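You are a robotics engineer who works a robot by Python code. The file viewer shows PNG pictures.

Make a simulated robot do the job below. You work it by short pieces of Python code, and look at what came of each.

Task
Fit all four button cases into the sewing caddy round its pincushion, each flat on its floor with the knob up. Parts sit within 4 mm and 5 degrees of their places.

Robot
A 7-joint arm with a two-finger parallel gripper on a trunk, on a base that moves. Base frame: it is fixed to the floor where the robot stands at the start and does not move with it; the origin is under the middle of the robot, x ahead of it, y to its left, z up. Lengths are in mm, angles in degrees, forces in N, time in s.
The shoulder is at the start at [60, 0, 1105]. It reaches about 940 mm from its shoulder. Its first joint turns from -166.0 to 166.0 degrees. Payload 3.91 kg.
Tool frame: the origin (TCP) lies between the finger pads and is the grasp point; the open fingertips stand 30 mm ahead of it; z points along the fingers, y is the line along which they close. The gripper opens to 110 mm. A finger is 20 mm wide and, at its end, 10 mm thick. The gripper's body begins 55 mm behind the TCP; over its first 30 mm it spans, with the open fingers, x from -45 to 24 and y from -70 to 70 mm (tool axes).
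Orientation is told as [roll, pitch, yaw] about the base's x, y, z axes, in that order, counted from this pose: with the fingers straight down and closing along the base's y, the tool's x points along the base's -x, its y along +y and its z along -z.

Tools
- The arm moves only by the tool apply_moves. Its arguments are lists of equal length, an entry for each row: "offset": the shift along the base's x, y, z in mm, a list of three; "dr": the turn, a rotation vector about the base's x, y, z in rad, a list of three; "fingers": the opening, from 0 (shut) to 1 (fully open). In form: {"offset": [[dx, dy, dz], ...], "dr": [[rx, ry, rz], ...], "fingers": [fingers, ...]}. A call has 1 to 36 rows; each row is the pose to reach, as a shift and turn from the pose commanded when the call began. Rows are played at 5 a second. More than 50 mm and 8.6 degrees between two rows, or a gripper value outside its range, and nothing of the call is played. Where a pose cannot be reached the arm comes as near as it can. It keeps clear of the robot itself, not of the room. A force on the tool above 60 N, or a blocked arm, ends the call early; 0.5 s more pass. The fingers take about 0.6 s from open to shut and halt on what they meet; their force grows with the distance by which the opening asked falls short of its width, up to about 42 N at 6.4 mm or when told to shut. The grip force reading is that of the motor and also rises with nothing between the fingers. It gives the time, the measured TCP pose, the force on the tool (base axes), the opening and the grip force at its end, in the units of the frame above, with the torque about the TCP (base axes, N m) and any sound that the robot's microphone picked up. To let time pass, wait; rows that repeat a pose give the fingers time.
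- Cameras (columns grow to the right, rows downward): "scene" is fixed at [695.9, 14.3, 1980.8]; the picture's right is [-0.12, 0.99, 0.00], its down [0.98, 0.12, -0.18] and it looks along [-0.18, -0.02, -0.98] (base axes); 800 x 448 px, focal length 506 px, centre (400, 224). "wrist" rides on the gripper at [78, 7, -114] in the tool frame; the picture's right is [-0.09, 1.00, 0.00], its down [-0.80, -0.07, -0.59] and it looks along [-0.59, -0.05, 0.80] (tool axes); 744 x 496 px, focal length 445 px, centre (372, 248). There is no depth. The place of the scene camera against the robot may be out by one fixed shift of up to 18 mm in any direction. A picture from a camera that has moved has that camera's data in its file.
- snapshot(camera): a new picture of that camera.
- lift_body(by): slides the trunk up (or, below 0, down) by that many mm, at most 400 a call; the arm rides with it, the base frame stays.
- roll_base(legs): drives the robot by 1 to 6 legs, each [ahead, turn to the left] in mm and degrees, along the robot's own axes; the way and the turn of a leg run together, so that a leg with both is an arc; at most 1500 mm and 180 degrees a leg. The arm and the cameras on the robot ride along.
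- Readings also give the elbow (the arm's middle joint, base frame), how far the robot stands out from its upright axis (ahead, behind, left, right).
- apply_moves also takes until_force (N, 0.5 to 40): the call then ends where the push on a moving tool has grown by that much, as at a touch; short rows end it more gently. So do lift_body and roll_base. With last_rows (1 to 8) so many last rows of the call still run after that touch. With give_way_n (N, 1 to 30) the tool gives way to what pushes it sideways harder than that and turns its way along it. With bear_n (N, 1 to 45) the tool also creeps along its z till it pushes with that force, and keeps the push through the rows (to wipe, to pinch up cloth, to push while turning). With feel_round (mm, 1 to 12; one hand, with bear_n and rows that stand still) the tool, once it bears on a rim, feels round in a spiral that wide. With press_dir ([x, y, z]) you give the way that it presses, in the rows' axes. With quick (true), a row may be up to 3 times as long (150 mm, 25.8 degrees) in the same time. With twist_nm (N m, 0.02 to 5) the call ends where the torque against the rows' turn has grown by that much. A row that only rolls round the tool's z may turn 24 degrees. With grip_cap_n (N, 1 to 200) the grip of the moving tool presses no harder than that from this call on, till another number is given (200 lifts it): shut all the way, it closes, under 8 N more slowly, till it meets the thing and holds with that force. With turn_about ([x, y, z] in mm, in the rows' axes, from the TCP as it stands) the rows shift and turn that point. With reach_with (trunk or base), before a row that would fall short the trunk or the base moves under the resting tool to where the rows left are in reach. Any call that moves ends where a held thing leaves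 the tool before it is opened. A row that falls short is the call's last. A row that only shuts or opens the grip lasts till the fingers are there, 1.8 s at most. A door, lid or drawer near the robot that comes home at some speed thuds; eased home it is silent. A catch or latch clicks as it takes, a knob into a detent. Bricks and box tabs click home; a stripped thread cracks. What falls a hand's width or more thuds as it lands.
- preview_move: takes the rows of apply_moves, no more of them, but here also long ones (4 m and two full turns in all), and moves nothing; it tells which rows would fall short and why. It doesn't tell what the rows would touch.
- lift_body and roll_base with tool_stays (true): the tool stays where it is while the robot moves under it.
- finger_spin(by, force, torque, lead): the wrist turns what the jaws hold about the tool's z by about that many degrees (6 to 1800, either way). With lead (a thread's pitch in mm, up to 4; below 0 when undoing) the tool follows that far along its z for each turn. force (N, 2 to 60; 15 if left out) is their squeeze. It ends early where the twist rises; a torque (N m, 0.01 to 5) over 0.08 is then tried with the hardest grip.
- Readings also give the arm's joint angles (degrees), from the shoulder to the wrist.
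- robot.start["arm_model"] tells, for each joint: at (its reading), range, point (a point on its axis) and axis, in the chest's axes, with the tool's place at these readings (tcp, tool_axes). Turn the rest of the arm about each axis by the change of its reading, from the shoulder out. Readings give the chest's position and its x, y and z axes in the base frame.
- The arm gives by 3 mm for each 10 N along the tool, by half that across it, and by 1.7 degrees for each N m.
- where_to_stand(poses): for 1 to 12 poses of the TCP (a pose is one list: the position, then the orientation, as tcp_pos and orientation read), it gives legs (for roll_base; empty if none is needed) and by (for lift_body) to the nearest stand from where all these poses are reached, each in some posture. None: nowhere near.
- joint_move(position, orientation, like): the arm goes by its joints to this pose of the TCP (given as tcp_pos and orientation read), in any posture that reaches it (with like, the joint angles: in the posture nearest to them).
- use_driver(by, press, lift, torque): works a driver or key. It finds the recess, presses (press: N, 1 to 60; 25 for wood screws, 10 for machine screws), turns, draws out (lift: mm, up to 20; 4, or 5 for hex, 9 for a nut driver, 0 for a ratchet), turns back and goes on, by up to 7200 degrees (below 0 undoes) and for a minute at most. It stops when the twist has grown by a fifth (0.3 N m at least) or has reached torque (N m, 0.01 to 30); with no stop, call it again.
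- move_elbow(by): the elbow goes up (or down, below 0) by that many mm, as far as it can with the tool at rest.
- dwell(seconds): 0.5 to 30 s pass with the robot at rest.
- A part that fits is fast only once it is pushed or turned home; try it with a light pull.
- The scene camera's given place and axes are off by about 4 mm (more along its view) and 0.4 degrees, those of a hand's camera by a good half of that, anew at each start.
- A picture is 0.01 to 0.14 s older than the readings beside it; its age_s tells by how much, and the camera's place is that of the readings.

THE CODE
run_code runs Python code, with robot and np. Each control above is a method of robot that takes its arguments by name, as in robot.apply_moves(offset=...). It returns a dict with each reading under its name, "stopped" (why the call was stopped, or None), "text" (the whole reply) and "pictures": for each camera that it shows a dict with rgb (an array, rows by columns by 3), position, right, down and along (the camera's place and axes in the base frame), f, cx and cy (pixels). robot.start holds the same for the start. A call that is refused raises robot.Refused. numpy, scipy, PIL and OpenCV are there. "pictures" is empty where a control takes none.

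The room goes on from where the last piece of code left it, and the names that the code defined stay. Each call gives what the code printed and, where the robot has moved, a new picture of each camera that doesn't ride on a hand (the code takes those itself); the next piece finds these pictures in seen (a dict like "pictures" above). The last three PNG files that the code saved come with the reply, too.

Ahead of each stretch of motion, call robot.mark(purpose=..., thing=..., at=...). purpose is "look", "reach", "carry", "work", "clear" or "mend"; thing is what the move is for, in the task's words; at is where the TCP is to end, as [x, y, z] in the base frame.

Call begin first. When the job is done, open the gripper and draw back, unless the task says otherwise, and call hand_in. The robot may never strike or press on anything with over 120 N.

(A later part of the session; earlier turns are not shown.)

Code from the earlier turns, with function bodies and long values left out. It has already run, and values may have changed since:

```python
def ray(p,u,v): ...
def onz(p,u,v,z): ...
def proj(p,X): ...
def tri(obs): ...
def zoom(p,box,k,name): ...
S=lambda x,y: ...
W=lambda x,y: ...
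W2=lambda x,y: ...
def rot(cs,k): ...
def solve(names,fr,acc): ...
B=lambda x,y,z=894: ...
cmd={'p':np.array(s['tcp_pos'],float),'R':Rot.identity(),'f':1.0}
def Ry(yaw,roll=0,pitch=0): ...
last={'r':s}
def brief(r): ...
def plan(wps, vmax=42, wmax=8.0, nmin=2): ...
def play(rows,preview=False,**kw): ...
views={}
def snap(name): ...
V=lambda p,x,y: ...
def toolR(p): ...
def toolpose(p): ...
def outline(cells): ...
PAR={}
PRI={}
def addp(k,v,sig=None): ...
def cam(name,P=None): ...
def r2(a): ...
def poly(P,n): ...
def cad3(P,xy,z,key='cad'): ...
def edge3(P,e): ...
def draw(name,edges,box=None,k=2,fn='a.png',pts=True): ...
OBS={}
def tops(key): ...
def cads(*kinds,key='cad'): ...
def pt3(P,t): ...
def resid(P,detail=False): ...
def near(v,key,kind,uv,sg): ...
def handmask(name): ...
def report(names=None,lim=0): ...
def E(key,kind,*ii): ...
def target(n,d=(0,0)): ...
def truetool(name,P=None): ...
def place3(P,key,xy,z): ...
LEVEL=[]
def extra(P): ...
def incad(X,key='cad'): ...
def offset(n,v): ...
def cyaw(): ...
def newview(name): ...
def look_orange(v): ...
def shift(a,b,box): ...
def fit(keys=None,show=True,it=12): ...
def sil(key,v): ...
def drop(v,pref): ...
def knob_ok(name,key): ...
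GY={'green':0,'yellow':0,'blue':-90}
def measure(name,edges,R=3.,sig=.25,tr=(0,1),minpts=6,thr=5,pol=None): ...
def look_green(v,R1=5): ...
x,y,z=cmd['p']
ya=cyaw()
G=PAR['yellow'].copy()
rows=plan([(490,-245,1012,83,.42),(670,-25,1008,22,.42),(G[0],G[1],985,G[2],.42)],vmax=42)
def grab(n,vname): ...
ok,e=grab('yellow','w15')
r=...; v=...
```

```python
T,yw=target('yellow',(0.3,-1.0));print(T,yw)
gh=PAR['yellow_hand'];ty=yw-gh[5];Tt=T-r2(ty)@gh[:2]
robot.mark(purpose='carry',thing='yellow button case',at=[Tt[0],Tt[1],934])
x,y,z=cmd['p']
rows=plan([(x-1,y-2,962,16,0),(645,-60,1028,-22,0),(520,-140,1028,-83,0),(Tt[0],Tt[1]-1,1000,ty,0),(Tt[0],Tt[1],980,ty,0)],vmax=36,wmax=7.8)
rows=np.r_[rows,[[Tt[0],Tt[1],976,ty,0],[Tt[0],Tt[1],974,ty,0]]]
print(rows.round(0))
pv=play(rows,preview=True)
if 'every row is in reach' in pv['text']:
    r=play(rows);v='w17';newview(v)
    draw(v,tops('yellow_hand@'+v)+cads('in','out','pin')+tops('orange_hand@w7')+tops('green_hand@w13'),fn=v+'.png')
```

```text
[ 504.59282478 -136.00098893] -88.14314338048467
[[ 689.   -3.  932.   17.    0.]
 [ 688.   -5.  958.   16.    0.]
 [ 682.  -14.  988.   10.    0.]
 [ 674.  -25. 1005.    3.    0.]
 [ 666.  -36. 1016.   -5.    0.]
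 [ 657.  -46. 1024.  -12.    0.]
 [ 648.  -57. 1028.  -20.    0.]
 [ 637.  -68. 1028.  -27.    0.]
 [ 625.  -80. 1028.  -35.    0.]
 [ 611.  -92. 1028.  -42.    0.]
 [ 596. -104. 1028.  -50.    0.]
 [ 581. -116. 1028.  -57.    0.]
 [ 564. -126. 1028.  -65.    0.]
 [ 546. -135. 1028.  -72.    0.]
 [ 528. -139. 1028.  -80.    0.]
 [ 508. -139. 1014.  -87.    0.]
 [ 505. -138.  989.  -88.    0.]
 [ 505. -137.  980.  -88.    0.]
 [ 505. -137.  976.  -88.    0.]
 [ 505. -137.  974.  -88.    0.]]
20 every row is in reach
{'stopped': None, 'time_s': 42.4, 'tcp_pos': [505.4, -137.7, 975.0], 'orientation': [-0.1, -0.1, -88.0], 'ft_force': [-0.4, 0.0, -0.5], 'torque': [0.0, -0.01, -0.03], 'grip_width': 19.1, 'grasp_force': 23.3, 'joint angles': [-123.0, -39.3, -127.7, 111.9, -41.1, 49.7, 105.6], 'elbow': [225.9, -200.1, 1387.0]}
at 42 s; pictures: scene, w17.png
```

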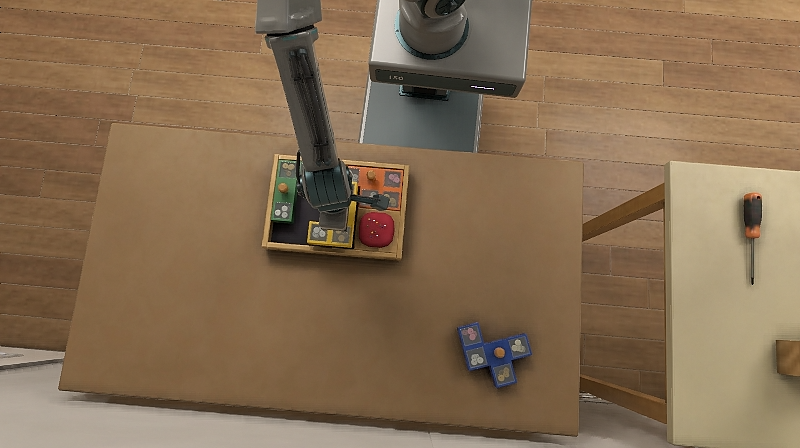

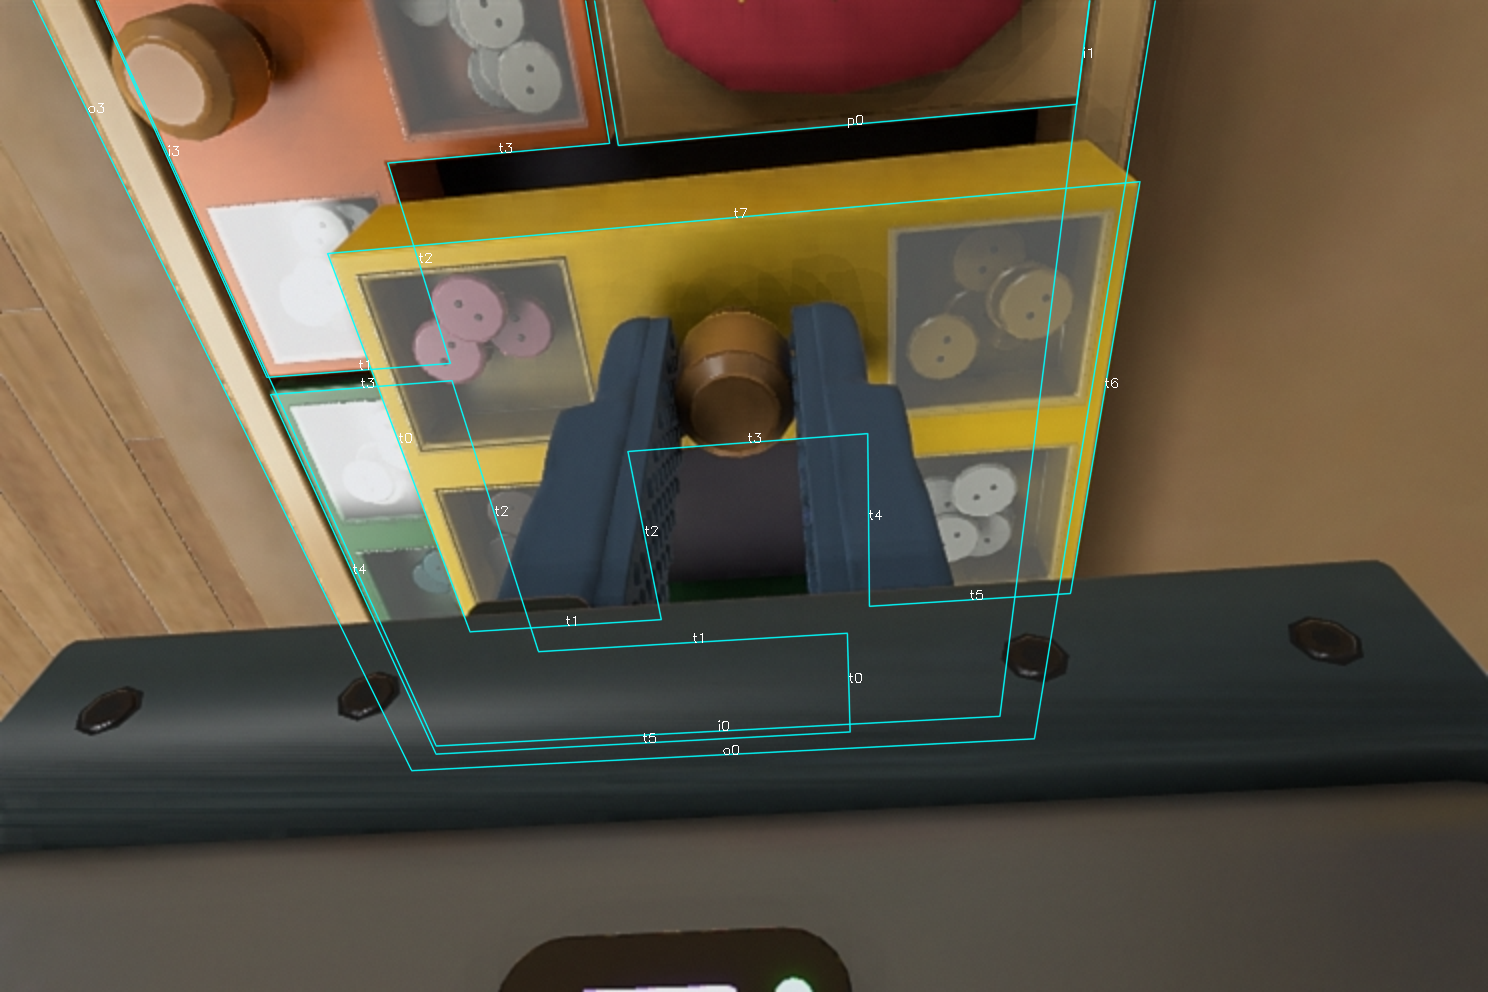

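```python
def posefrom(key):
    X=place3(PAR,key,[[0,0],[50,0]],0);d=X[1]-X[0];return [X[0,0],X[0,1],np.degrees(np.arctan2(d[1],d[0]))]
addp('orange_in',posefrom('orange_hand@w7'),[.5,.5,.2]);addp('green_in',posefrom('green_hand@w13'),[.5,.5,.2])
v='w17'
def look_yellow(v,R1=4):
    for R_ in (R1,2.2):
        measure(v,E('yellow_hand@'+v,'top',0,6)+E('yellow_hand@'+v,'bot',7),R=2.5)
        measure(v,E('cad','pin',0),R=R_)
        measure(v,E('cad','out',3),R=R_)
        measure(v,E('cad','out',1),R=R_,tr=(.66,1))
        measure(v,E('orange_in','top',3),R=R_)
        fit(['v_'+v,'yellow_hand','cpin','orange_in'],show=R_<3)
look_yellow(v)
measure(v,E('orange_in','top',1),R=2,tr=(0,.5));measure(v,E('orange_in','bot',2),R=3,tr=(.6,1),minpts=4)
fit(show=['wc','a','c','h','cad','cin','cw','crim','cfl','cpin','yellow_hand','orange_in','v_'+v]);report([v])
offset('yellow',v)
for k in('orange','green'):print(k,incad(place3(PAR,k+'_in',poly(PAR,k),0)).round(2).tolist())
draw(v,tops('yellow_hand@'+v)+cads('in','out','pin')+tops('orange_in'),(0,0,620,320),2,fn=v+'.png')
```

```text
chi2 157.1 n 427
v_w17 [-0.01, 0.5, 1.95, 0.0, 0.01, -0.01] +- [0.18 0.34 0.13 0.04 0.04 0.04]
yellow_hand [-1.46, 0.03, -33.66, 0.03, -0.21, 0.05] +- [0.07 0.12 0.08 0.2  0.16 0.07]
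cpin [0.36, 46.44] +- [0.69 0.33]
orange_in [410.75, -91.03, -88.21] +- [0.5  0.34 0.17]
chi2 192.1 n 431
wc [-4.86, 1.48, 0.18, 0.14, 0.3, 0.09] +- [0.37 0.41 2.2  0.05 0.05 0.07]
a [45.93] +- [0.08]
c [0.69] +- [0.04]
h [25.8] +- [0.18]
cad [482.21, -158.62, 1.84] +- [0.23 0.28 0.08]
cin [92.44, 138.51] +- [0.16 0.17]
cw [12.16] +- [0.07]
crim [35.26] +- [0.33]
cfl [11.36] +- [0.33]
cpin [0.15, 46.37] +- [0.74 0.42]
yellow_hand [-1.02, 0.12, -33.76, -0.0, -0.17, 0.0] +- [0.31 0.32 2.22 0.21 0.16 0.1 ]
v_w17 [-0.0, 0.67, 1.24, 0.01, 0.0, -0.02] +- [0.39 0.42 0.27 0.04 0.04 0.04]
orange_in [410.28, -91.13, -88.03] +- [0.29 0.36 0.14]
w17 ('yellow_hand@w17', 'top', 0) [-0.11 -0.05]
w17 ('yellow_hand@w17', 'top', 6) [-0.14 -0.06]
w17 ('yellow_hand@w17', 'bot', 7) [0.18 0.11]
w17 ('cad', 'pin', 0) [ 0.04 -0.02]
w17 ('cad', 'out', 3) [-0.14 -0.1 ]
w17 ('cad', 'out', 1) [-0.09 -0.11]
w17 ('orange_in', 'top', 3) [-0.2  -0.01]
w17 ('orange_in', 'top', 1) [0.2  0.26]
w17 ('orange_in', 'bot', 2) [ 0.06 -0.21]
bottom corners in caddy frame
 [[-45.59  44.    52.92]
 [-45.37 -46.47  53.14]
 [ -0.83 -46.36  53.01]
 [ -0.94  -0.43  52.9 ]
 [ 46.38  -0.32  52.76]
 [ 46.49 -46.25  52.87]
 [ 91.03 -46.14  52.74]
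 [ 90.81  44.33  52.51]]
to go [0.26 1.08] yaw -0.14 above floor 41.5 tool [ 504.25 -136.98  975.73] cmd [ 504.59952494 -137.4262464   974.        ]
orange [[-92.16, 137.91, 37.16], [-91.84, 1.52, 37.16], [-47.3, 1.62, 37.16], [-47.41, 47.55, 37.16], [-1.48, 47.66, 37.16], [-1.69, 138.13, 37.16]]
green [[44.31, -138.74, 37.16], [44.23, -94.2, 37.16], [-47.63, -94.37, 37.16], [-47.8, -2.51, 37.16], [-92.34, -2.6, 37.16], [-92.09, -138.99, 37.16]]
at 42 s; pictures: w17.png
```

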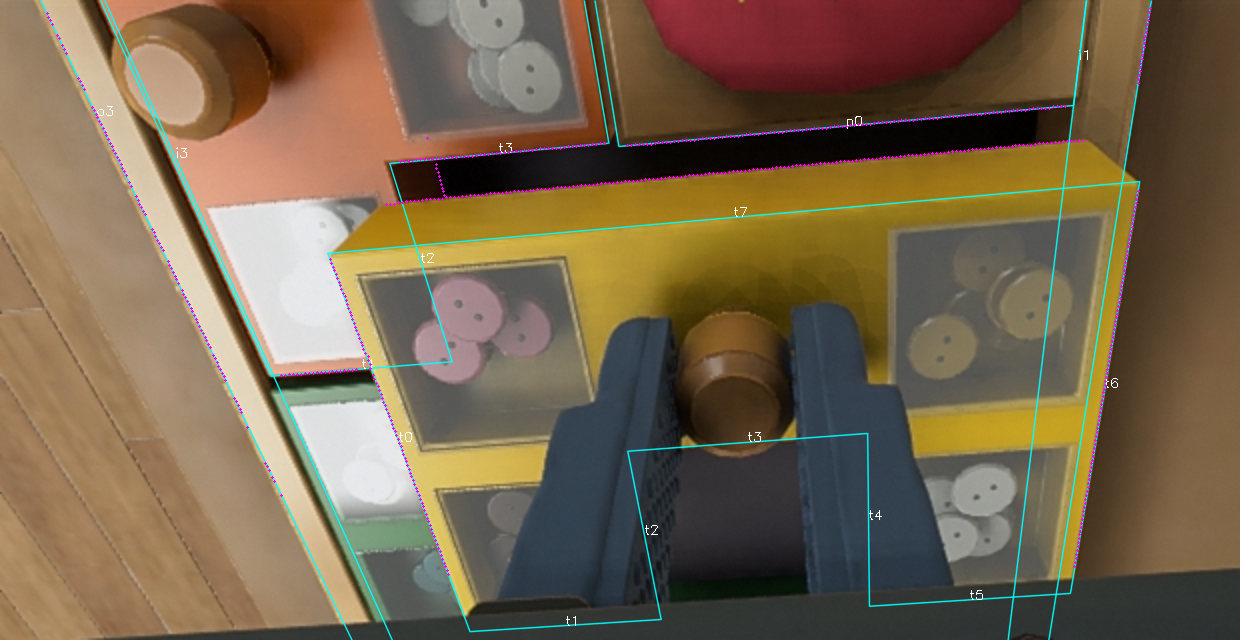

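```python
x,y,z=cmd['p'];ya=cyaw()-.12
rows=np.array([[x,y,zz,ya,0] for zz in(970,965,960,955,950,945,941,939)])
r=play(rows,until_force=5)
v='w18';newview(v)
def look_yellow2(v):
    for R_ in (5,2.2):
        measure(v,E('yellow_hand@'+v,'top',6),R=2)
        measure(v,E('cad','out',3,1),R=R_)
        fit(['v_'+v],show=R_<3)
look_yellow2(v);report([v]);offset('yellow',v)
draw(v,tops('yellow_hand@'+v)+cads('in','out','pin')+tops('orange_in')+tops('green_in'),fn=v+'.png')
zoom(views[v],(130,60,330,220),7,'a.png')
```

```text
{'stopped': None, 'time_s': 44.3, 'tcp_pos': [504.6, -137.5, 938.2], 'orientation': [-0.2, 0.0, -88.1], 'ft_force': [-0.5, -0.6, -1.1], 'torque': [-0.01, -0.01, -0.01], 'grip_width': 19.1, 'grasp_force': 23.1, 'joint angles': [-124.0, -43.8, -129.0, 112.9, -47.3, 47.1, 110.3], 'elbow': [243.4, -214.2, 1365.7]}
chi2 147.8 n 437
v_w18 [-1.28, -0.04, 1.05, -0.0, 0.03, -0.02] +- [0.16 0.6  0.1  0.04 0.04 0.04]
w18 ('yellow_hand@w18', 'top', 6) [-0.13 -0.05]
w18 ('cad', 'out', 3) [-0.03 -0.09]
w18 ('cad', 'out', 1) [ 0.13 -0.1 ]
bottom corners in caddy frame
 [[-46.13  42.14  16.24]
 [-45.88 -48.33  16.5 ]
 [ -1.34 -48.21  16.36]
 [ -1.47  -2.28  16.23]
 [ 45.85  -2.15  16.09]
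 [ 45.97 -48.08  16.22]
 [ 90.51 -47.96  16.08]
 [ 90.27  42.51  15.83]]
to go [0.74 2.94] yaw -0.15 above floor 4.8 tool [ 503.78 -138.82  939.06] cmd [ 504.59952494 -137.4262464   939.        ]
at 44 s; pictures: scene, w18.png, a.png
```

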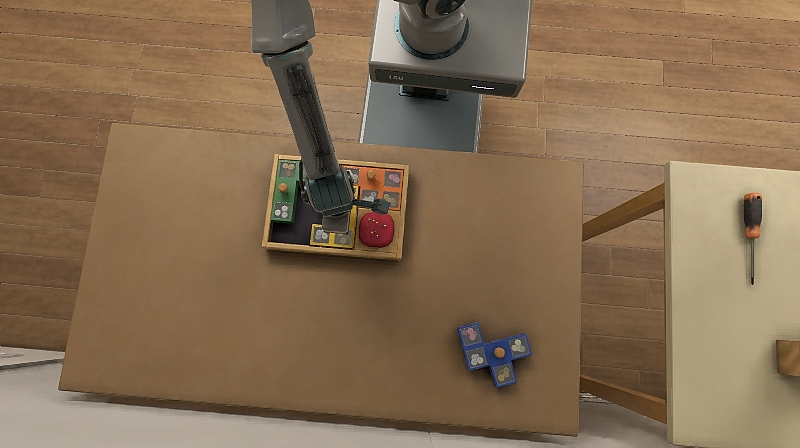

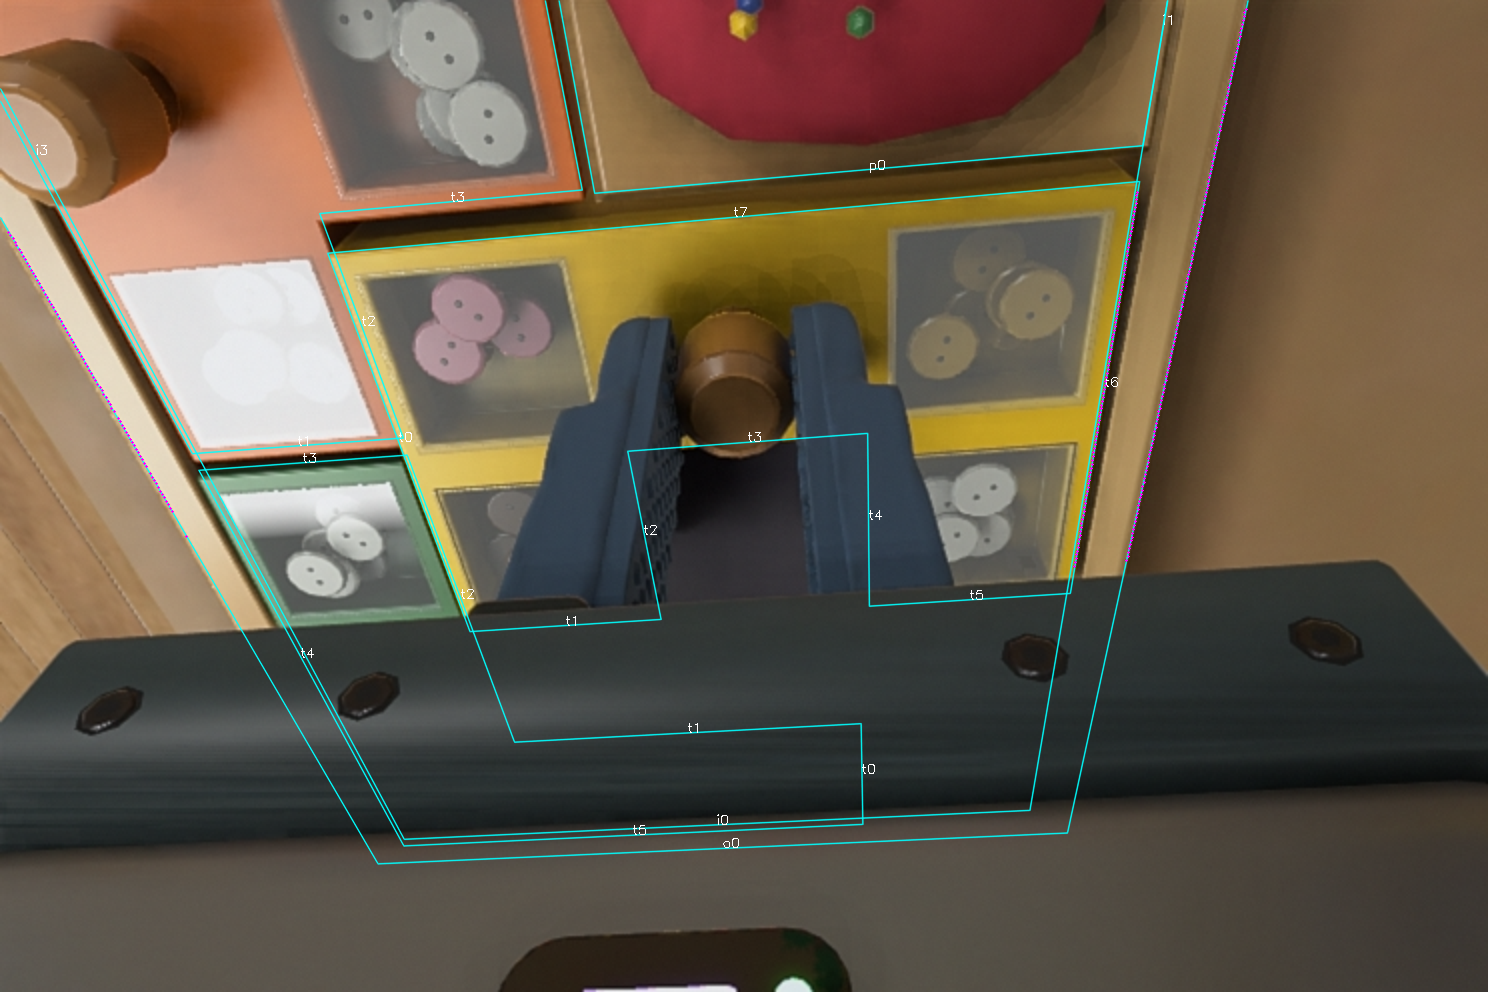

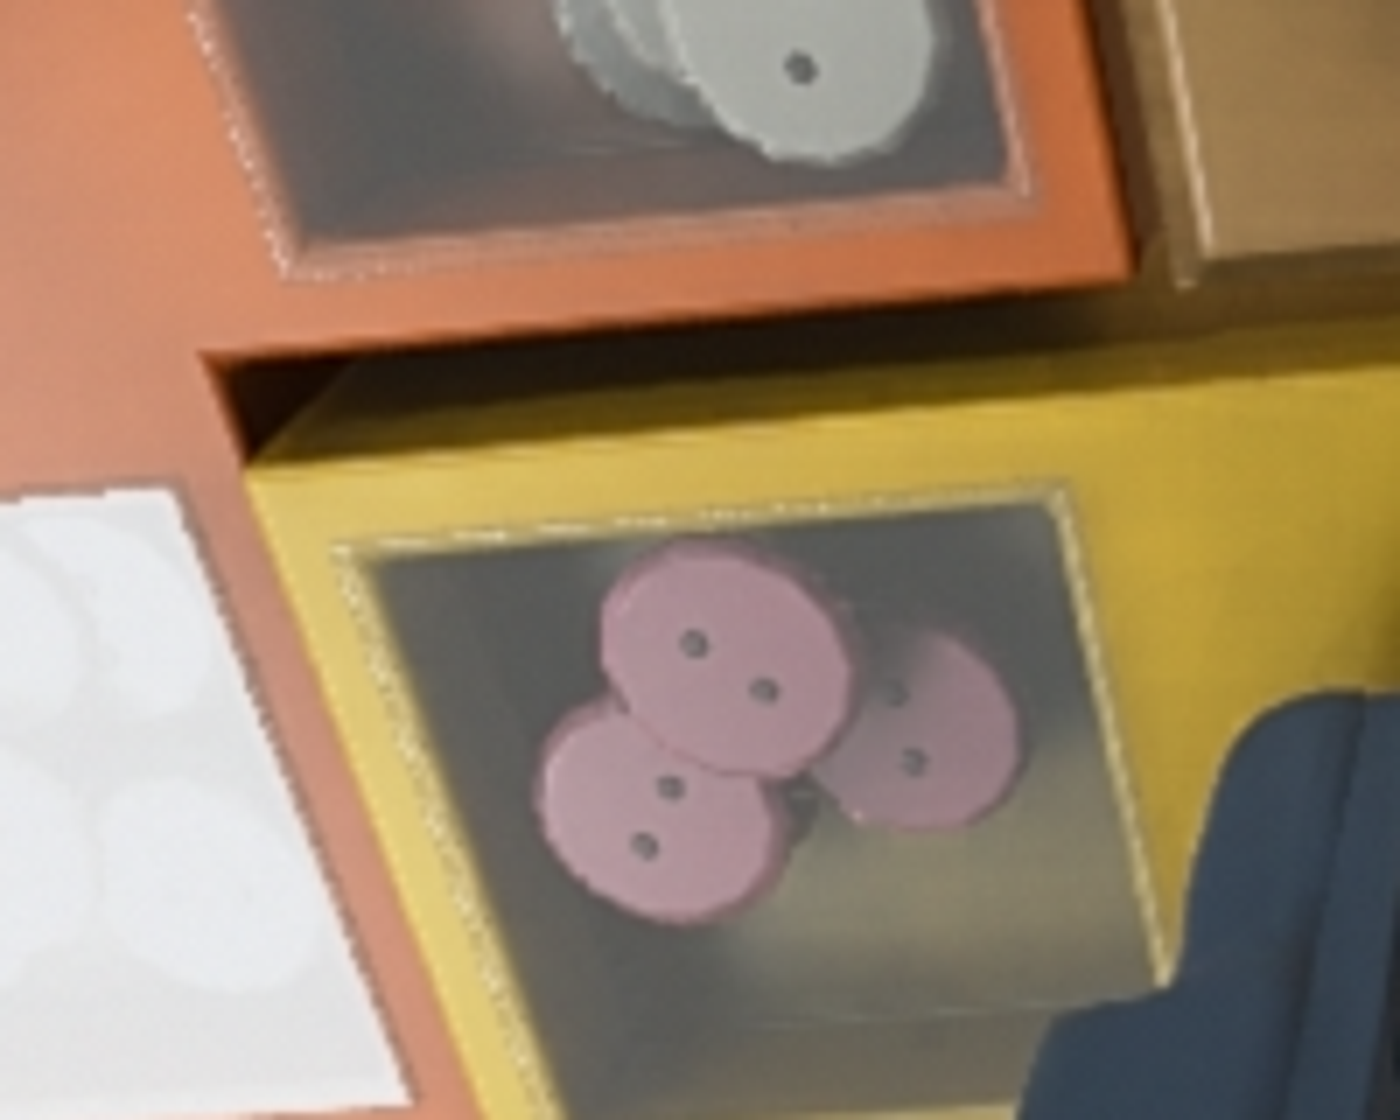

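```python
for R_ in(5,2.2):
    measure(v,E('orange_in','top',3),R=R_);measure(v,E('orange_in','top',1),R=R_,tr=(.05,.9));measure(v,E('green_in','top',3),R=R_,tr=(.1,.95))
    fit(['v_'+v,'green_in'],show=R_<3)
report([v]);d,dy,hz=offset('yellow',v)
C=incad(place3(PAR,'yellow_hand@'+v,poly(PAR,'yellow'),0));mv=r2(PAR['cad'][2])@np.array([0.35-(C[0,0]+C[7,0])/2+22.6,45.9-(C[0,1]+C[7,1])/2]);print(mv)
x,y,z=cmd['p'];ya=cyaw()+dy
if np.abs(mv).max()<4:
    rows=np.array([[x+mv[0]*k,y+mv[1]*k,z-dz,ya,0] for k,dz in[(.5,.8),(1,1.8),(1,3),(1,4.4),(1,5.8),(1,7.2)]])
    r=play(rows,until_force=4)
    if r['stopped']: cmd['p']=np.array([x+mv[0],y+mv[1],r['tcp_pos'][2]]);cmd['R']=Ry(ya)
    v='w19';newview(v)
    for R_ in(5,2.2):
        measure(v,E('cad','out',3,1),R=R_)
        measure(v,E('orange_in','top',1),R=R_,tr=(.05,.9));measure(v,E('green_in','top',3),R=R_,tr=(.1,.95))
        fit(['v_'+v],show=R_<3)
    report([v]);offset('yellow',v)
    draw(v,tops('yellow_hand@'+v)+cads('in','out','pin')+tops('orange_in')+tops('green_in'),fn='a.png')
```

```text
chi2 212.9 n 443
v_w18 [-1.34, 1.51, 1.05, 0.02, 0.02, -0.03] +- [0.16 0.12 0.1  0.04 0.04 0.04]
green_in [461.94, -272.63, 91.54] +- [0.5  0.19 0.18]
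w18 ('yellow_hand@w18', 'top', 6) [-0.13 -0.04]
w18 ('cad', 'out', 3) [-0.08 -0.14]
w18 ('cad', 'out', 1) [ 0.06 -0.11]
w18 ('orange_in', 'top', 3) [-0.17  0.04]
w18 ('orange_in', 'top', 1) [0.65 0.76]
w18 ('green_in', 'top', 3) [0.43 0.2 ]
bottom corners in caddy frame
 [[-46.13  43.77  16.22]
 [-45.91 -46.7   16.44]
 [ -1.37 -46.59  16.31]
 [ -1.48  -0.66  16.2 ]
 [ 45.84  -0.54  16.06]
 [ 45.95 -46.47  16.17]
 [ 90.49 -46.36  16.04]
 [ 90.27  44.1   15.82]]
to go [0.8  1.32] yaw -0.14 above floor 4.8 tool [ 503.71 -137.23  939.03] cmd [ 504.59952494 -137.4262464   939.        ]
[0.74459152 1.92304932]
time_s: 46.0
tcp_pos: [505.6, -136.2, 935.5]
orientation: [0.0, 0.1, -88.7]
ft_force: [-0.7, -1.1, 0.5]
torque: [0.03, -0.09, 0.0]
grip_width: 19.1
grasp_force: 22.9
joint angles: [-124.6, -44.2, -129.4, 112.9, -47.6, 46.6, 111.3]
elbow: [243.6, -218.8, 1361.5]
joints allow a turn about the tool's z of: [70.0, -300.0]
trunk travel left (down, up): [-552.0, 58.0]
robot x, y, heading: [-1.3, -1.7, -0.1]
stands out: [563.0, 250.0, 258.0, 294.0]
chest position: [0.2, 0.4, 1106.5]
chest axes: [[1.0, -0.0001, 0.0], [0.0001, 1.0, 0.0001], [0.0, -0.0001, 1.0]]
stopped in row 6: the force on the tool changed by as much as was asked; the commanded pose now lies on the row's line, as far along as the tool got
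{'stopped': "stopped in row 6: the force on the tool changed by as much as was asked; the commanded pose now lies on the row's line, as far along as the tool got", 'time_s': 46.0, 'tcp_pos': [505.6, -136.2, 935.5], 'orientation': [0.0, 0.1, -88.7], 'ft_force': [-0.7, -1.1, 0.5], 'torque': [0.03, -0.09, 0.0], 'grip_width': 19.1, 'grasp_force': 22.9, 'joint angles': [-124.6, -44.2, -129.4, 112.9, -47.6, 46.6, 111.3], 'elbow': [243.6, -218.8, 1361.5]}
chi2 159.7 n 451
v_w19 [-0.14, 0.42, 0.33, 0.0, 0.0, -0.0] +- [0.16 0.16 0.1  0.04 0.04 0.04]
w19 ('cad', 'out', 3) [-0.03 -0.  ]
w19 ('cad', 'out', 1) [-0.01 -0.01]
w19 ('orange_in', 'top', 1) [0.45 0.6 ]
w19 ('green_in', 'top', 3) [0.57 0.39]
bottom corners in caddy frame
 [[-44.39  46.91  12.59]
 [-45.03 -43.56  12.79]
 [ -0.5  -43.87  12.7 ]
 [ -0.17   2.05  12.61]
 [ 47.15   1.72  12.52]
 [ 46.82 -44.21  12.62]
 [ 91.36 -44.53  12.53]
 [ 92.01  45.94  12.34]]
to go [-0.65 -1.21] yaw 0.41 above floor 1.2 tool [ 505.08 -134.72  935.47] cmd [ 505.34411646 -135.50319708  935.5       ]
at 46 s; pictures: scene, w19.png, a.png
```

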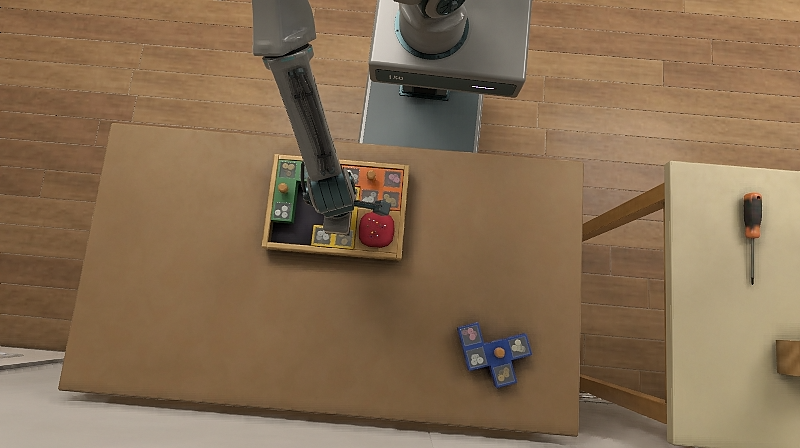

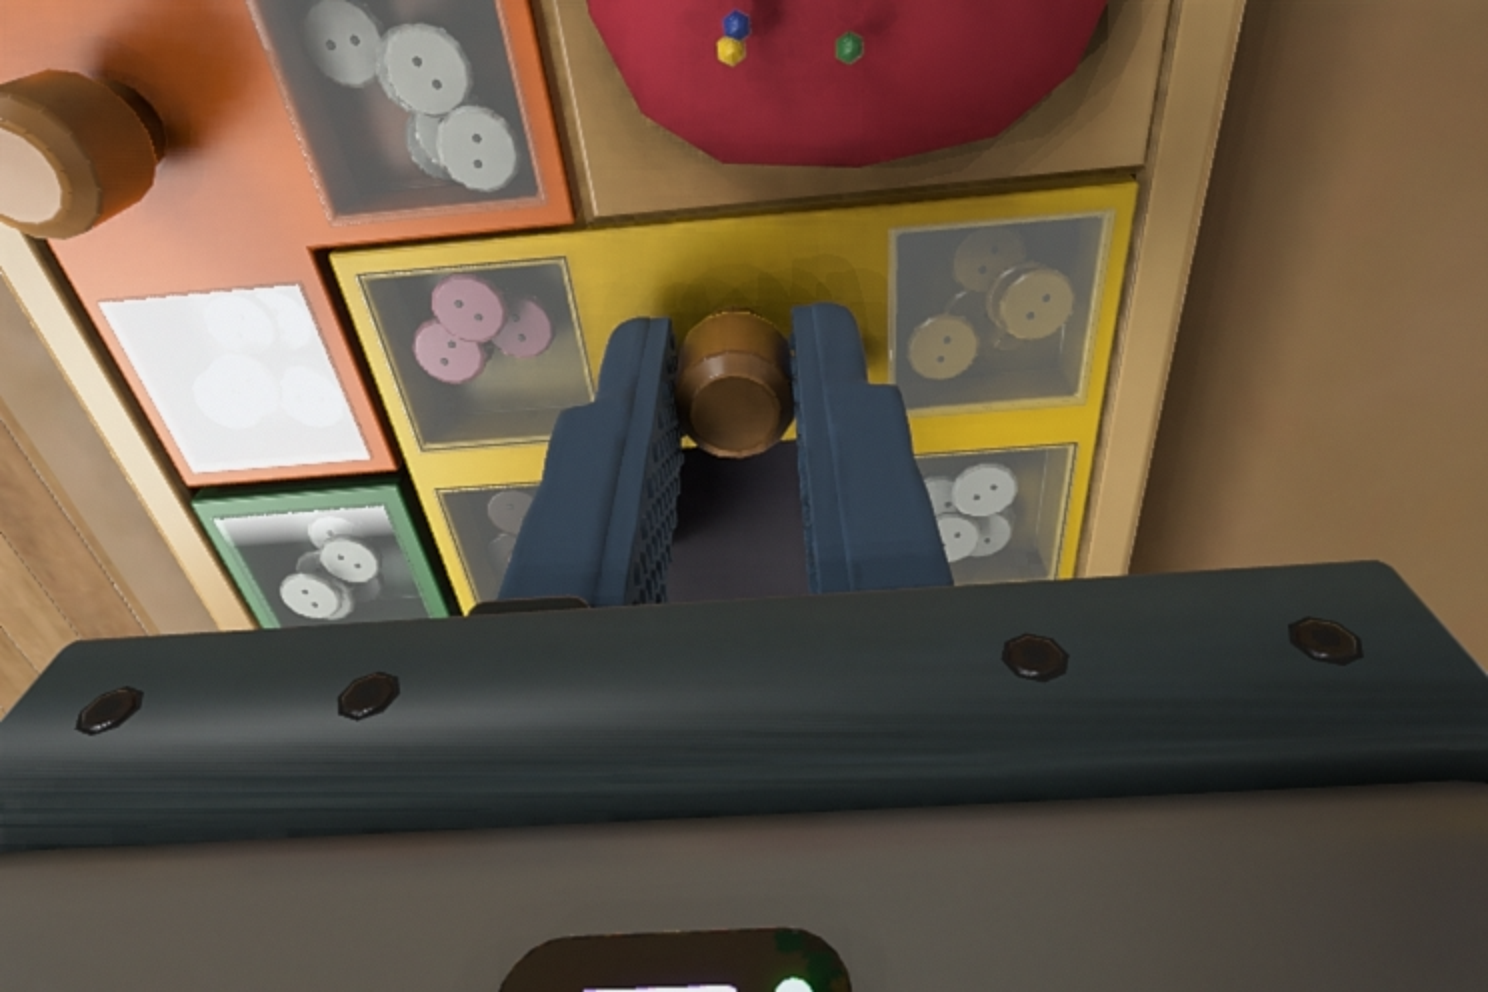

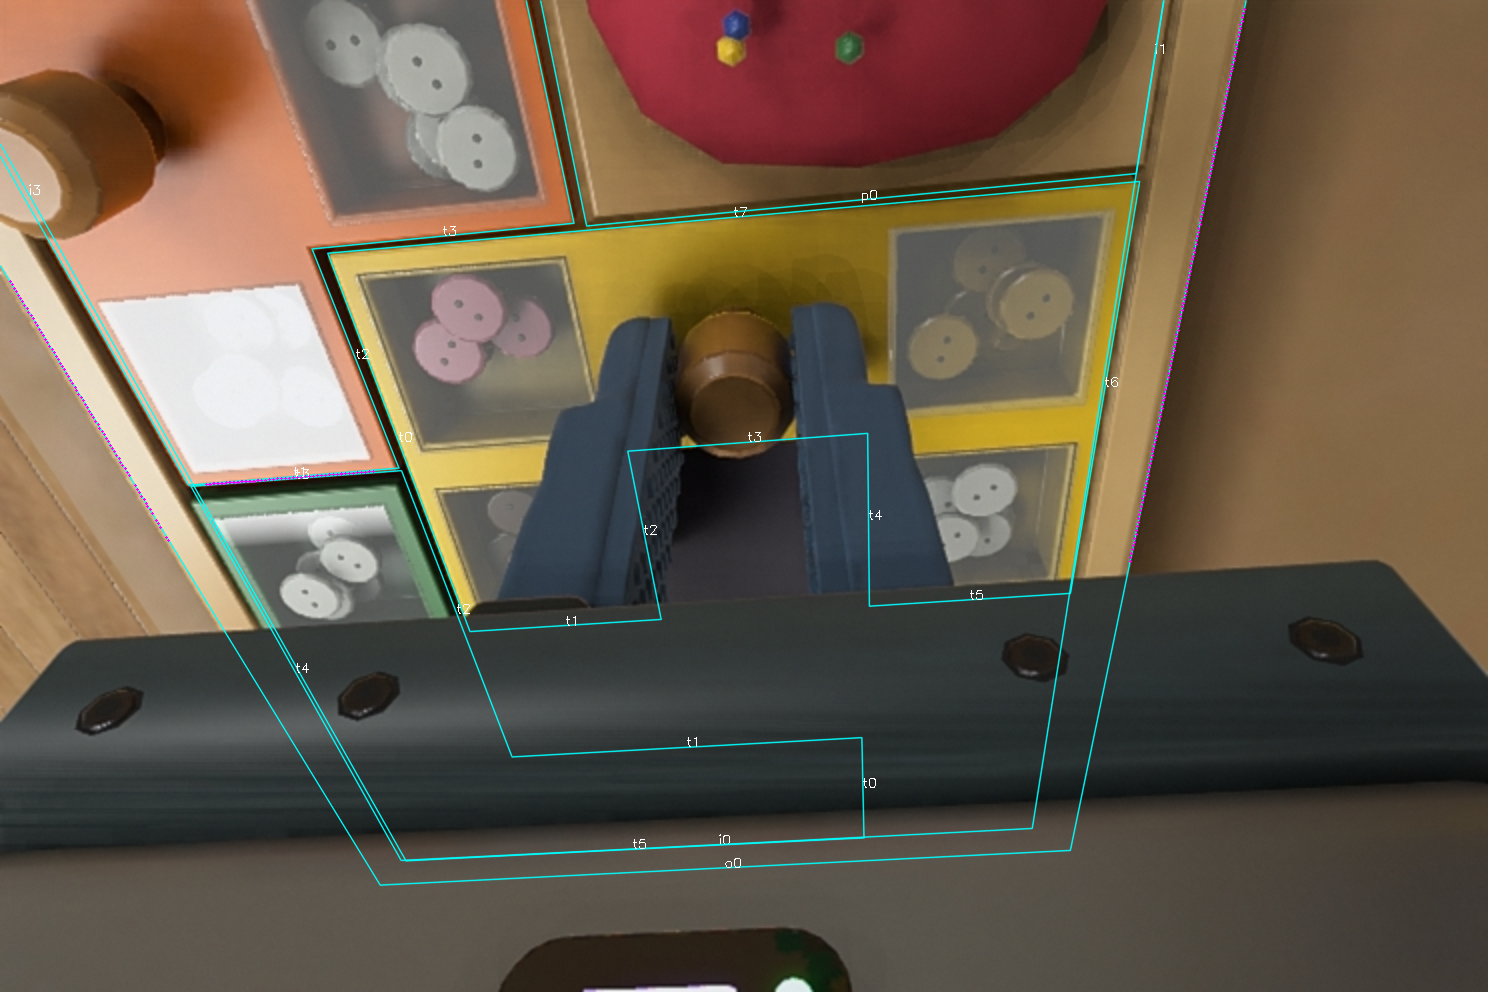

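```python
drop('w18','green_in');drop('w19','green_in');PAR['green_in']=PRI['green_in'][0].copy()
fit(['v_w18','v_w19'],show=False)
addp('yellow_in',posefrom('yellow_hand@w19'),[.5,.5,.2])
x,y,z=cmd['p'];ya=cyaw()
G=PAR['blue'].copy();print(G)
up=np.array([[x,y,z,ya,.36],[x,y,z+2,ya,.38],[x,y,z+20,ya,.40],[x+1,y+1,z+48,ya,.40]])
sv=dict(cmd);cmd['p']=up[-1,:3].copy();cmd['f']=.4
rows=plan([(x+22,y+28,1018,-87,.42),(730,190,1010,-71,.42),(G[0],G[1],985,G[2]-90,.42)],vmax=42)
cmd.update(sv)
pv=play(np.r_[up,rows,[[G[0],G[1],924,G[2]-90,.4]]],preview=True)
if 'every row is in reach' in pv['text']:
    robot.mark(purpose='clear',thing='yellow button case',at=[x,y,z+48])
    r=play(up)
    robot.mark(purpose='reach',thing='blue button case',at=[G[0],G[1],924])
    r=play(rows)
    v='w20';newview(v);print(toolpose(views[v]))
    for R_ in(7,2.5):
        measure(v,sil('blue',v),R=R_);fit(['blue','v_'+v],show=R_<3)
    report([v])
    draw(v,tops('blue'),fn=v+'.png')
```

```text
[751.44937135 218.60542607  20.51850229]
18 would fall short: row 14, 15, 16, 17, 18 (row 14: joint 1 at its end (1 is at the shoulder); short by 11.0 mm and 1.0 degrees; another posture of the arm reaches the last pose; with reach_with the robot looks for a place from which the rows are in reach)
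at 46 s; pictures: scene
```

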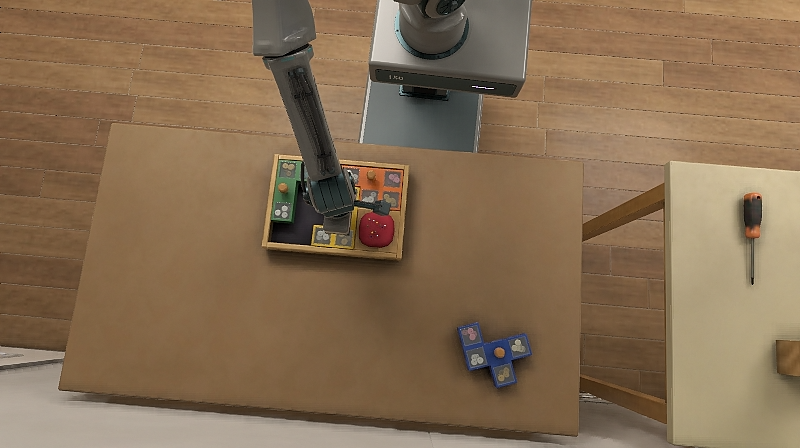

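```python
Tb,ywb=target('blue');print(Tb,ywb)
for ah,th in[(0,20),(0,25),(50,20),(50,25),(70,20)]:
    o=ah*np.array([np.sin(np.radians(th)),1-np.cos(np.radians(th))])/np.radians(th)
    g=r2(-th)@(G[:2]-o);t=r2(-th)@(Tb-o)
    P=[[x,y,1005,ya],[g[0],g[1],985,G[2]-90-th],[g[0],g[1],924,G[2]-90-th],[g[0],g[1],1000,G[2]-90-th],[t[0],t[1],1030,1.85-th],[t[0],t[1],935,1.85-th]]
    print(ah,th,g.round(0),t.round(0),end=' ');play(np.c_[np.array(P),np.full(6,.4)],preview=True)
```

```text
[ 507.36685859 -226.74527599] 91.83665905410157
0 20 [781. -52.] [ 399. -387.] 6 every row is in reach
0 25 [ 773. -119.] [ 364. -420.] 6 every row is in reach
50 20 [732. -43.] [ 350. -378.] 6 every row is in reach
50 25 [ 725. -109.] [ 316. -409.] 6 every row is in reach
70 20 [712. -39.] [ 331. -375.] 6 every row is in reach
at 46 s; pictures: scene
```

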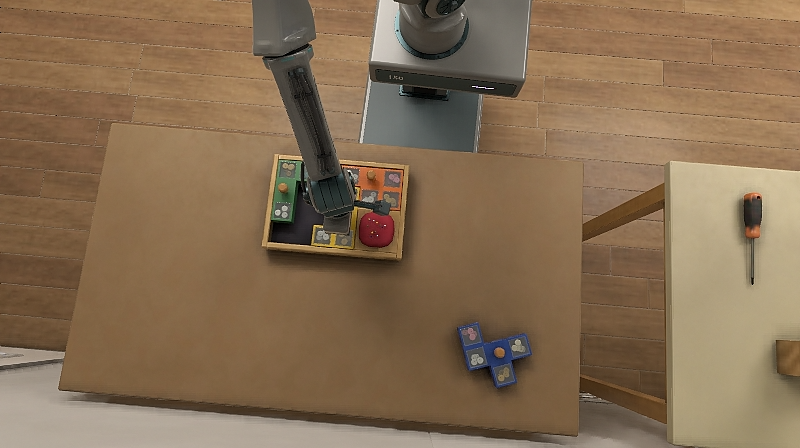

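```python
robot.mark(purpose='clear',thing='yellow button case',at=[x,y,1010])
r=play(np.array([[x,y,z,ya,.36],[x,y,z+2,ya,.38],[x,y,z+20,ya,.40],[x,y,z+50,ya,.42],[x,y,1010,ya,.42]]))
v='w20';newview(v)
robot.mark(purpose='reach',thing='blue button case',at=[G[0],G[1],924])
r=robot.roll_base(legs=[[50,20]]);last['r']=r;print(r['text'])
cmd['p']=np.array(r['tcp_pos']);cmd['R']=Ry(r['orientation'][2])
draw(v,tops('yellow_in')+cads('in','out','pin')+tops('orange_in')+tops('green_in'),fn=v+'.png')
```

```text
{'stopped': None, 'time_s': 47.8, 'tcp_pos': [505.0, -136.7, 1012.2], 'orientation': [0.2, 0.1, -88.6], 'ft_force': [-0.2, -0.6, 0.1], 'torque': [0.02, -0.02, -0.02], 'grip_width': 46.1, 'grasp_force': 0.1, 'joint angles': [-118.9, -37.7, -121.4, 110.6, -39.7, 54.6, 105.5], 'elbow': [207.2, -200.1, 1395.6]}
time_s: 49.5
tcp_pos: [570.1, 59.5, 1011.0]
orientation: [0.1, 0.0, -67.8]
ft_force: [-0.2, 0.0, -0.2]
torque: [0.03, -0.01, 0.02]
grip_width: 46.1
grasp_force: 0.0
joint angles: [-118.8, -37.8, -121.3, 110.6, -39.7, 54.7, 105.2]
elbow: [313.3, -104.0, 1394.4]
trunk travel left (down, up): [-551.0, 59.0]
robot x, y, heading: [49.6, 9.4, 20.4]
stands out: [562.0, 250.0, 258.0, 278.0]
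chest position: [50.1, 9.6, 1106.8]
chest axes: [[0.9358, 0.3525, -0.0002], [-0.3525, 0.9358, 0.0], [0.0002, 0.0001, 1.0]]
at 50 s; pictures: scene, w20.png
```

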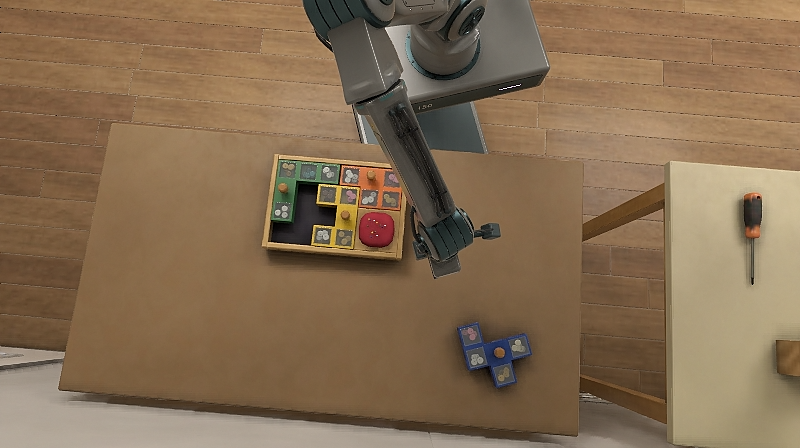

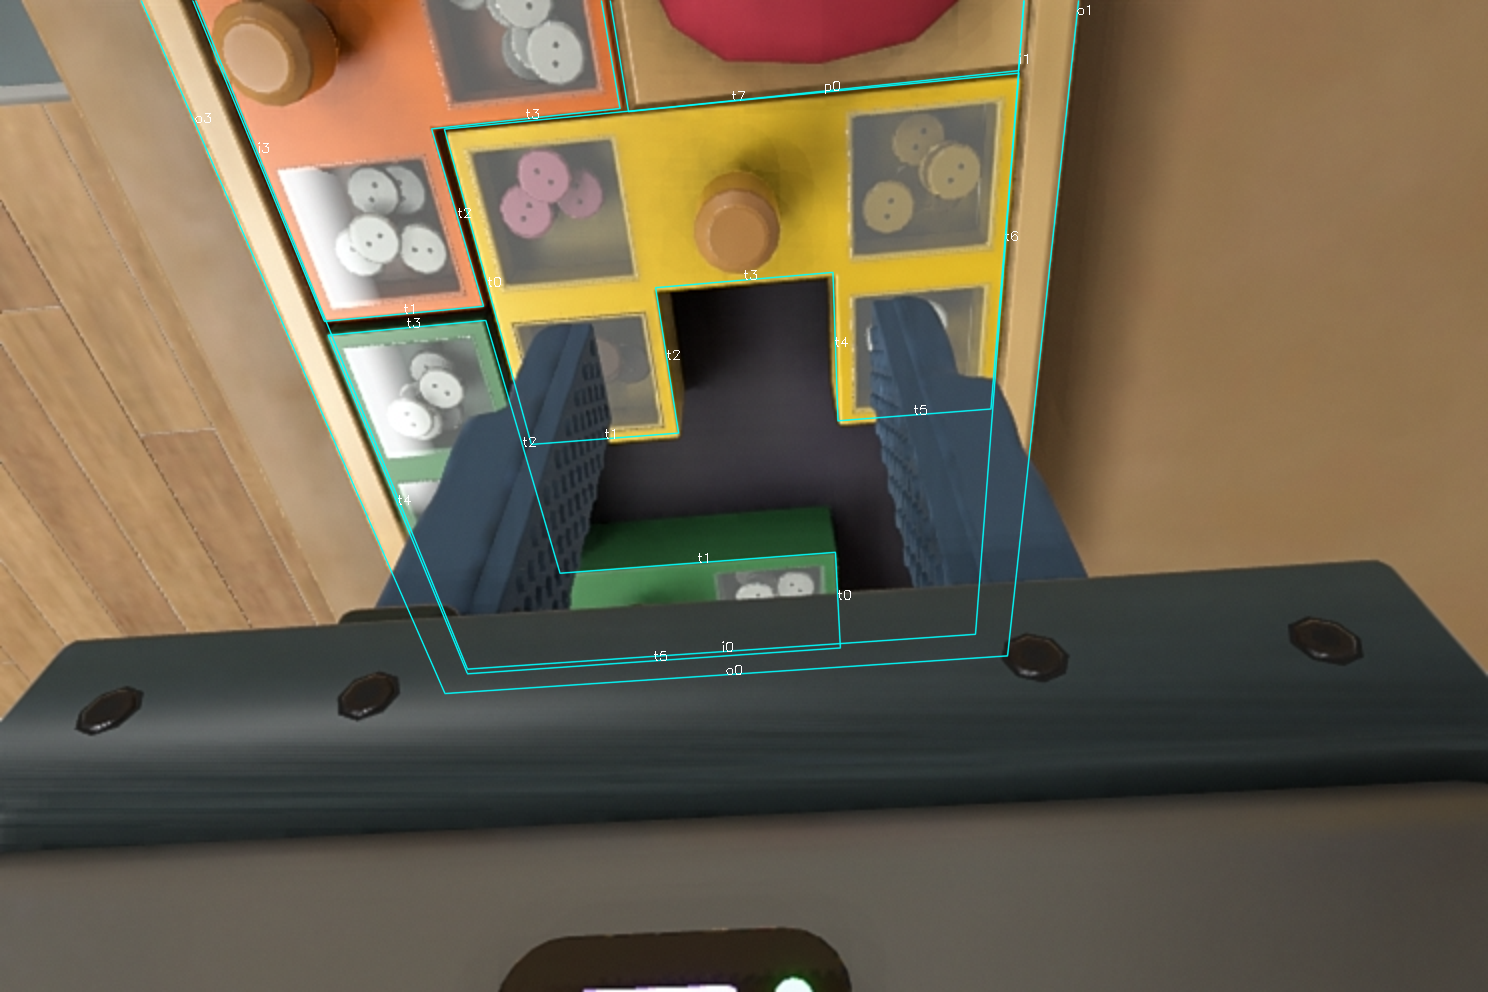

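```python
v='w20'
for R_ in(3.5,2):
    measure(v,E('yellow_in','top',0,1,3,7)+E('yellow_in','bot',2)+E('orange_in','top',1,3)+E('green_in','top',0)+E('green_in','bot',1)+E('cad','out',1,3),R=R_)
    OBS.pop((v,('yellow_in','top',7)),None)
    fit(['v_'+v,'yellow_in','green_in','orange_in'],show=R_<3)
report([v])
for k in('orange','green','yellow'):print(k,incad(place3(PAR,k+'_in',poly(PAR,k),0))[:,:2].round(2).tolist())
cmd['p']=np.array([570.,60.2,1010]);cmd['R']=Ry(-67.65)
rows=plan([(725,196,1003,-69.3,.42),(G[0],G[1],985,G[2]-90,.42)],vmax=42)
pv=play(np.r_[rows,[[G[0],G[1],924,G[2]-90,.4]]],preview=True)
if 'every row is in reach' in pv['text']:
    r=play(rows)
    v='w21';newview(v);print(toolpose(views[v]));PRI['v_'+v]=(np.zeros(6),np.array([2,2,.8,.05,.05,.2]))
    for R_ in(7,2.5):
        measure(v,sil('blue',v),R=R_);fit(['blue','v_'+v],show=R_<3)
    report([v])
    draw(v,tops('blue'),fn=v+'.png')
```

```text
chi2 156.2 n 465
v_w20 [-0.07, -0.11, -0.67, 0.0, 0.0, 0.01] +- [0.19 0.18 0.16 0.04 0.04 0.04]
yellow_in [505.24, -134.35, -88.42] +- [0.12 0.13 0.13]
green_in [462.02, -275.78, 91.95] +- [0.5  0.22 0.18]
orange_in [410.24, -91.16, -87.96] +- [0.14 0.05 0.07]
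w20 ('yellow_in', 'top', 0) [0.   0.27]
w20 ('yellow_in', 'top', 1) [0.06 0.15]
w20 ('yellow_in', 'top', 3) [0.02 0.06]
w20 ('yellow_in', 'bot', 2) [0.12 0.28]
w20 ('orange_in', 'top', 1) [-0.18  0.05]
w20 ('orange_in', 'top', 3) [-0.14  0.11]
w20 ('green_in', 'bot', 1) [0.   0.04]
w20 ('cad', 'out', 1) [-0.03  0.04]
w20 ('cad', 'out', 3) [-0.05  0.08]
orange [[-92.27, 137.85], [-91.79, 1.45], [-47.25, 1.61], [-47.42, 47.54], [-1.49, 47.7], [-1.8, 138.17]]
green [[44.31, -138.59], [44.23, -94.05], [-47.63, -94.23], [-47.81, -2.37], [-92.35, -2.45], [-92.09, -138.85]]
yellow [[-44.3, 46.1], [-44.71, -44.37], [-0.17, -44.57], [0.04, 1.36], [47.36, 1.15], [47.15, -44.78], [91.69, -44.98], [92.09, 45.49]]
9 every row is in reach
{'stopped': None, 'time_s': 51.8, 'tcp_pos': [752.8, 218.1, 987.5], 'orientation': [0.0, 0.2, -69.7], 'ft_force': [0.1, -0.7, 0.3], 'torque': [-0.01, -0.01, 0.0], 'grip_width': 46.1, 'grasp_force': 0.1, 'joint angles': [-153.3, -66.2, -124.5, 56.3, -50.3, 77.9, 108.1], 'elbow': [461.4, 23.3, 1239.4]}
(array([752.47894151, 217.763217  , 986.42309334]), array([  0.04548492,   0.20138739, -69.59288413]))
chi2 155.9 n 483
blue [751.46, 218.59, 20.49] +- [0.12 0.11 0.12]
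v_w21 [1.62, -0.21, -0.52, 0.01, -0.02, 0.08] +- [0.31 0.24 0.21 0.05 0.05 0.12]
w21 ('blue', 'top', 0) [-0.08 -0.08]
w21 ('blue', 'top', 1) [-0.07  0.29]
w21 ('blue', 'top', 2) [0.17 0.04]
w21 ('blue', 'top', 3) [-0.18 -0.27]
w21 ('blue', 'bot', 4) [0.16 0.1 ]
w21 ('blue', 'top', 5) [0.48 0.32]
w21 ('blue', 'top', 7) [-0.01  0.19]
w21 ('blue', 'bot', 8) [-0.18 -0.14]
w21 ('blue', 'top', 9) [0.16 0.21]
at 52 s; pictures: scene, w21.png
```

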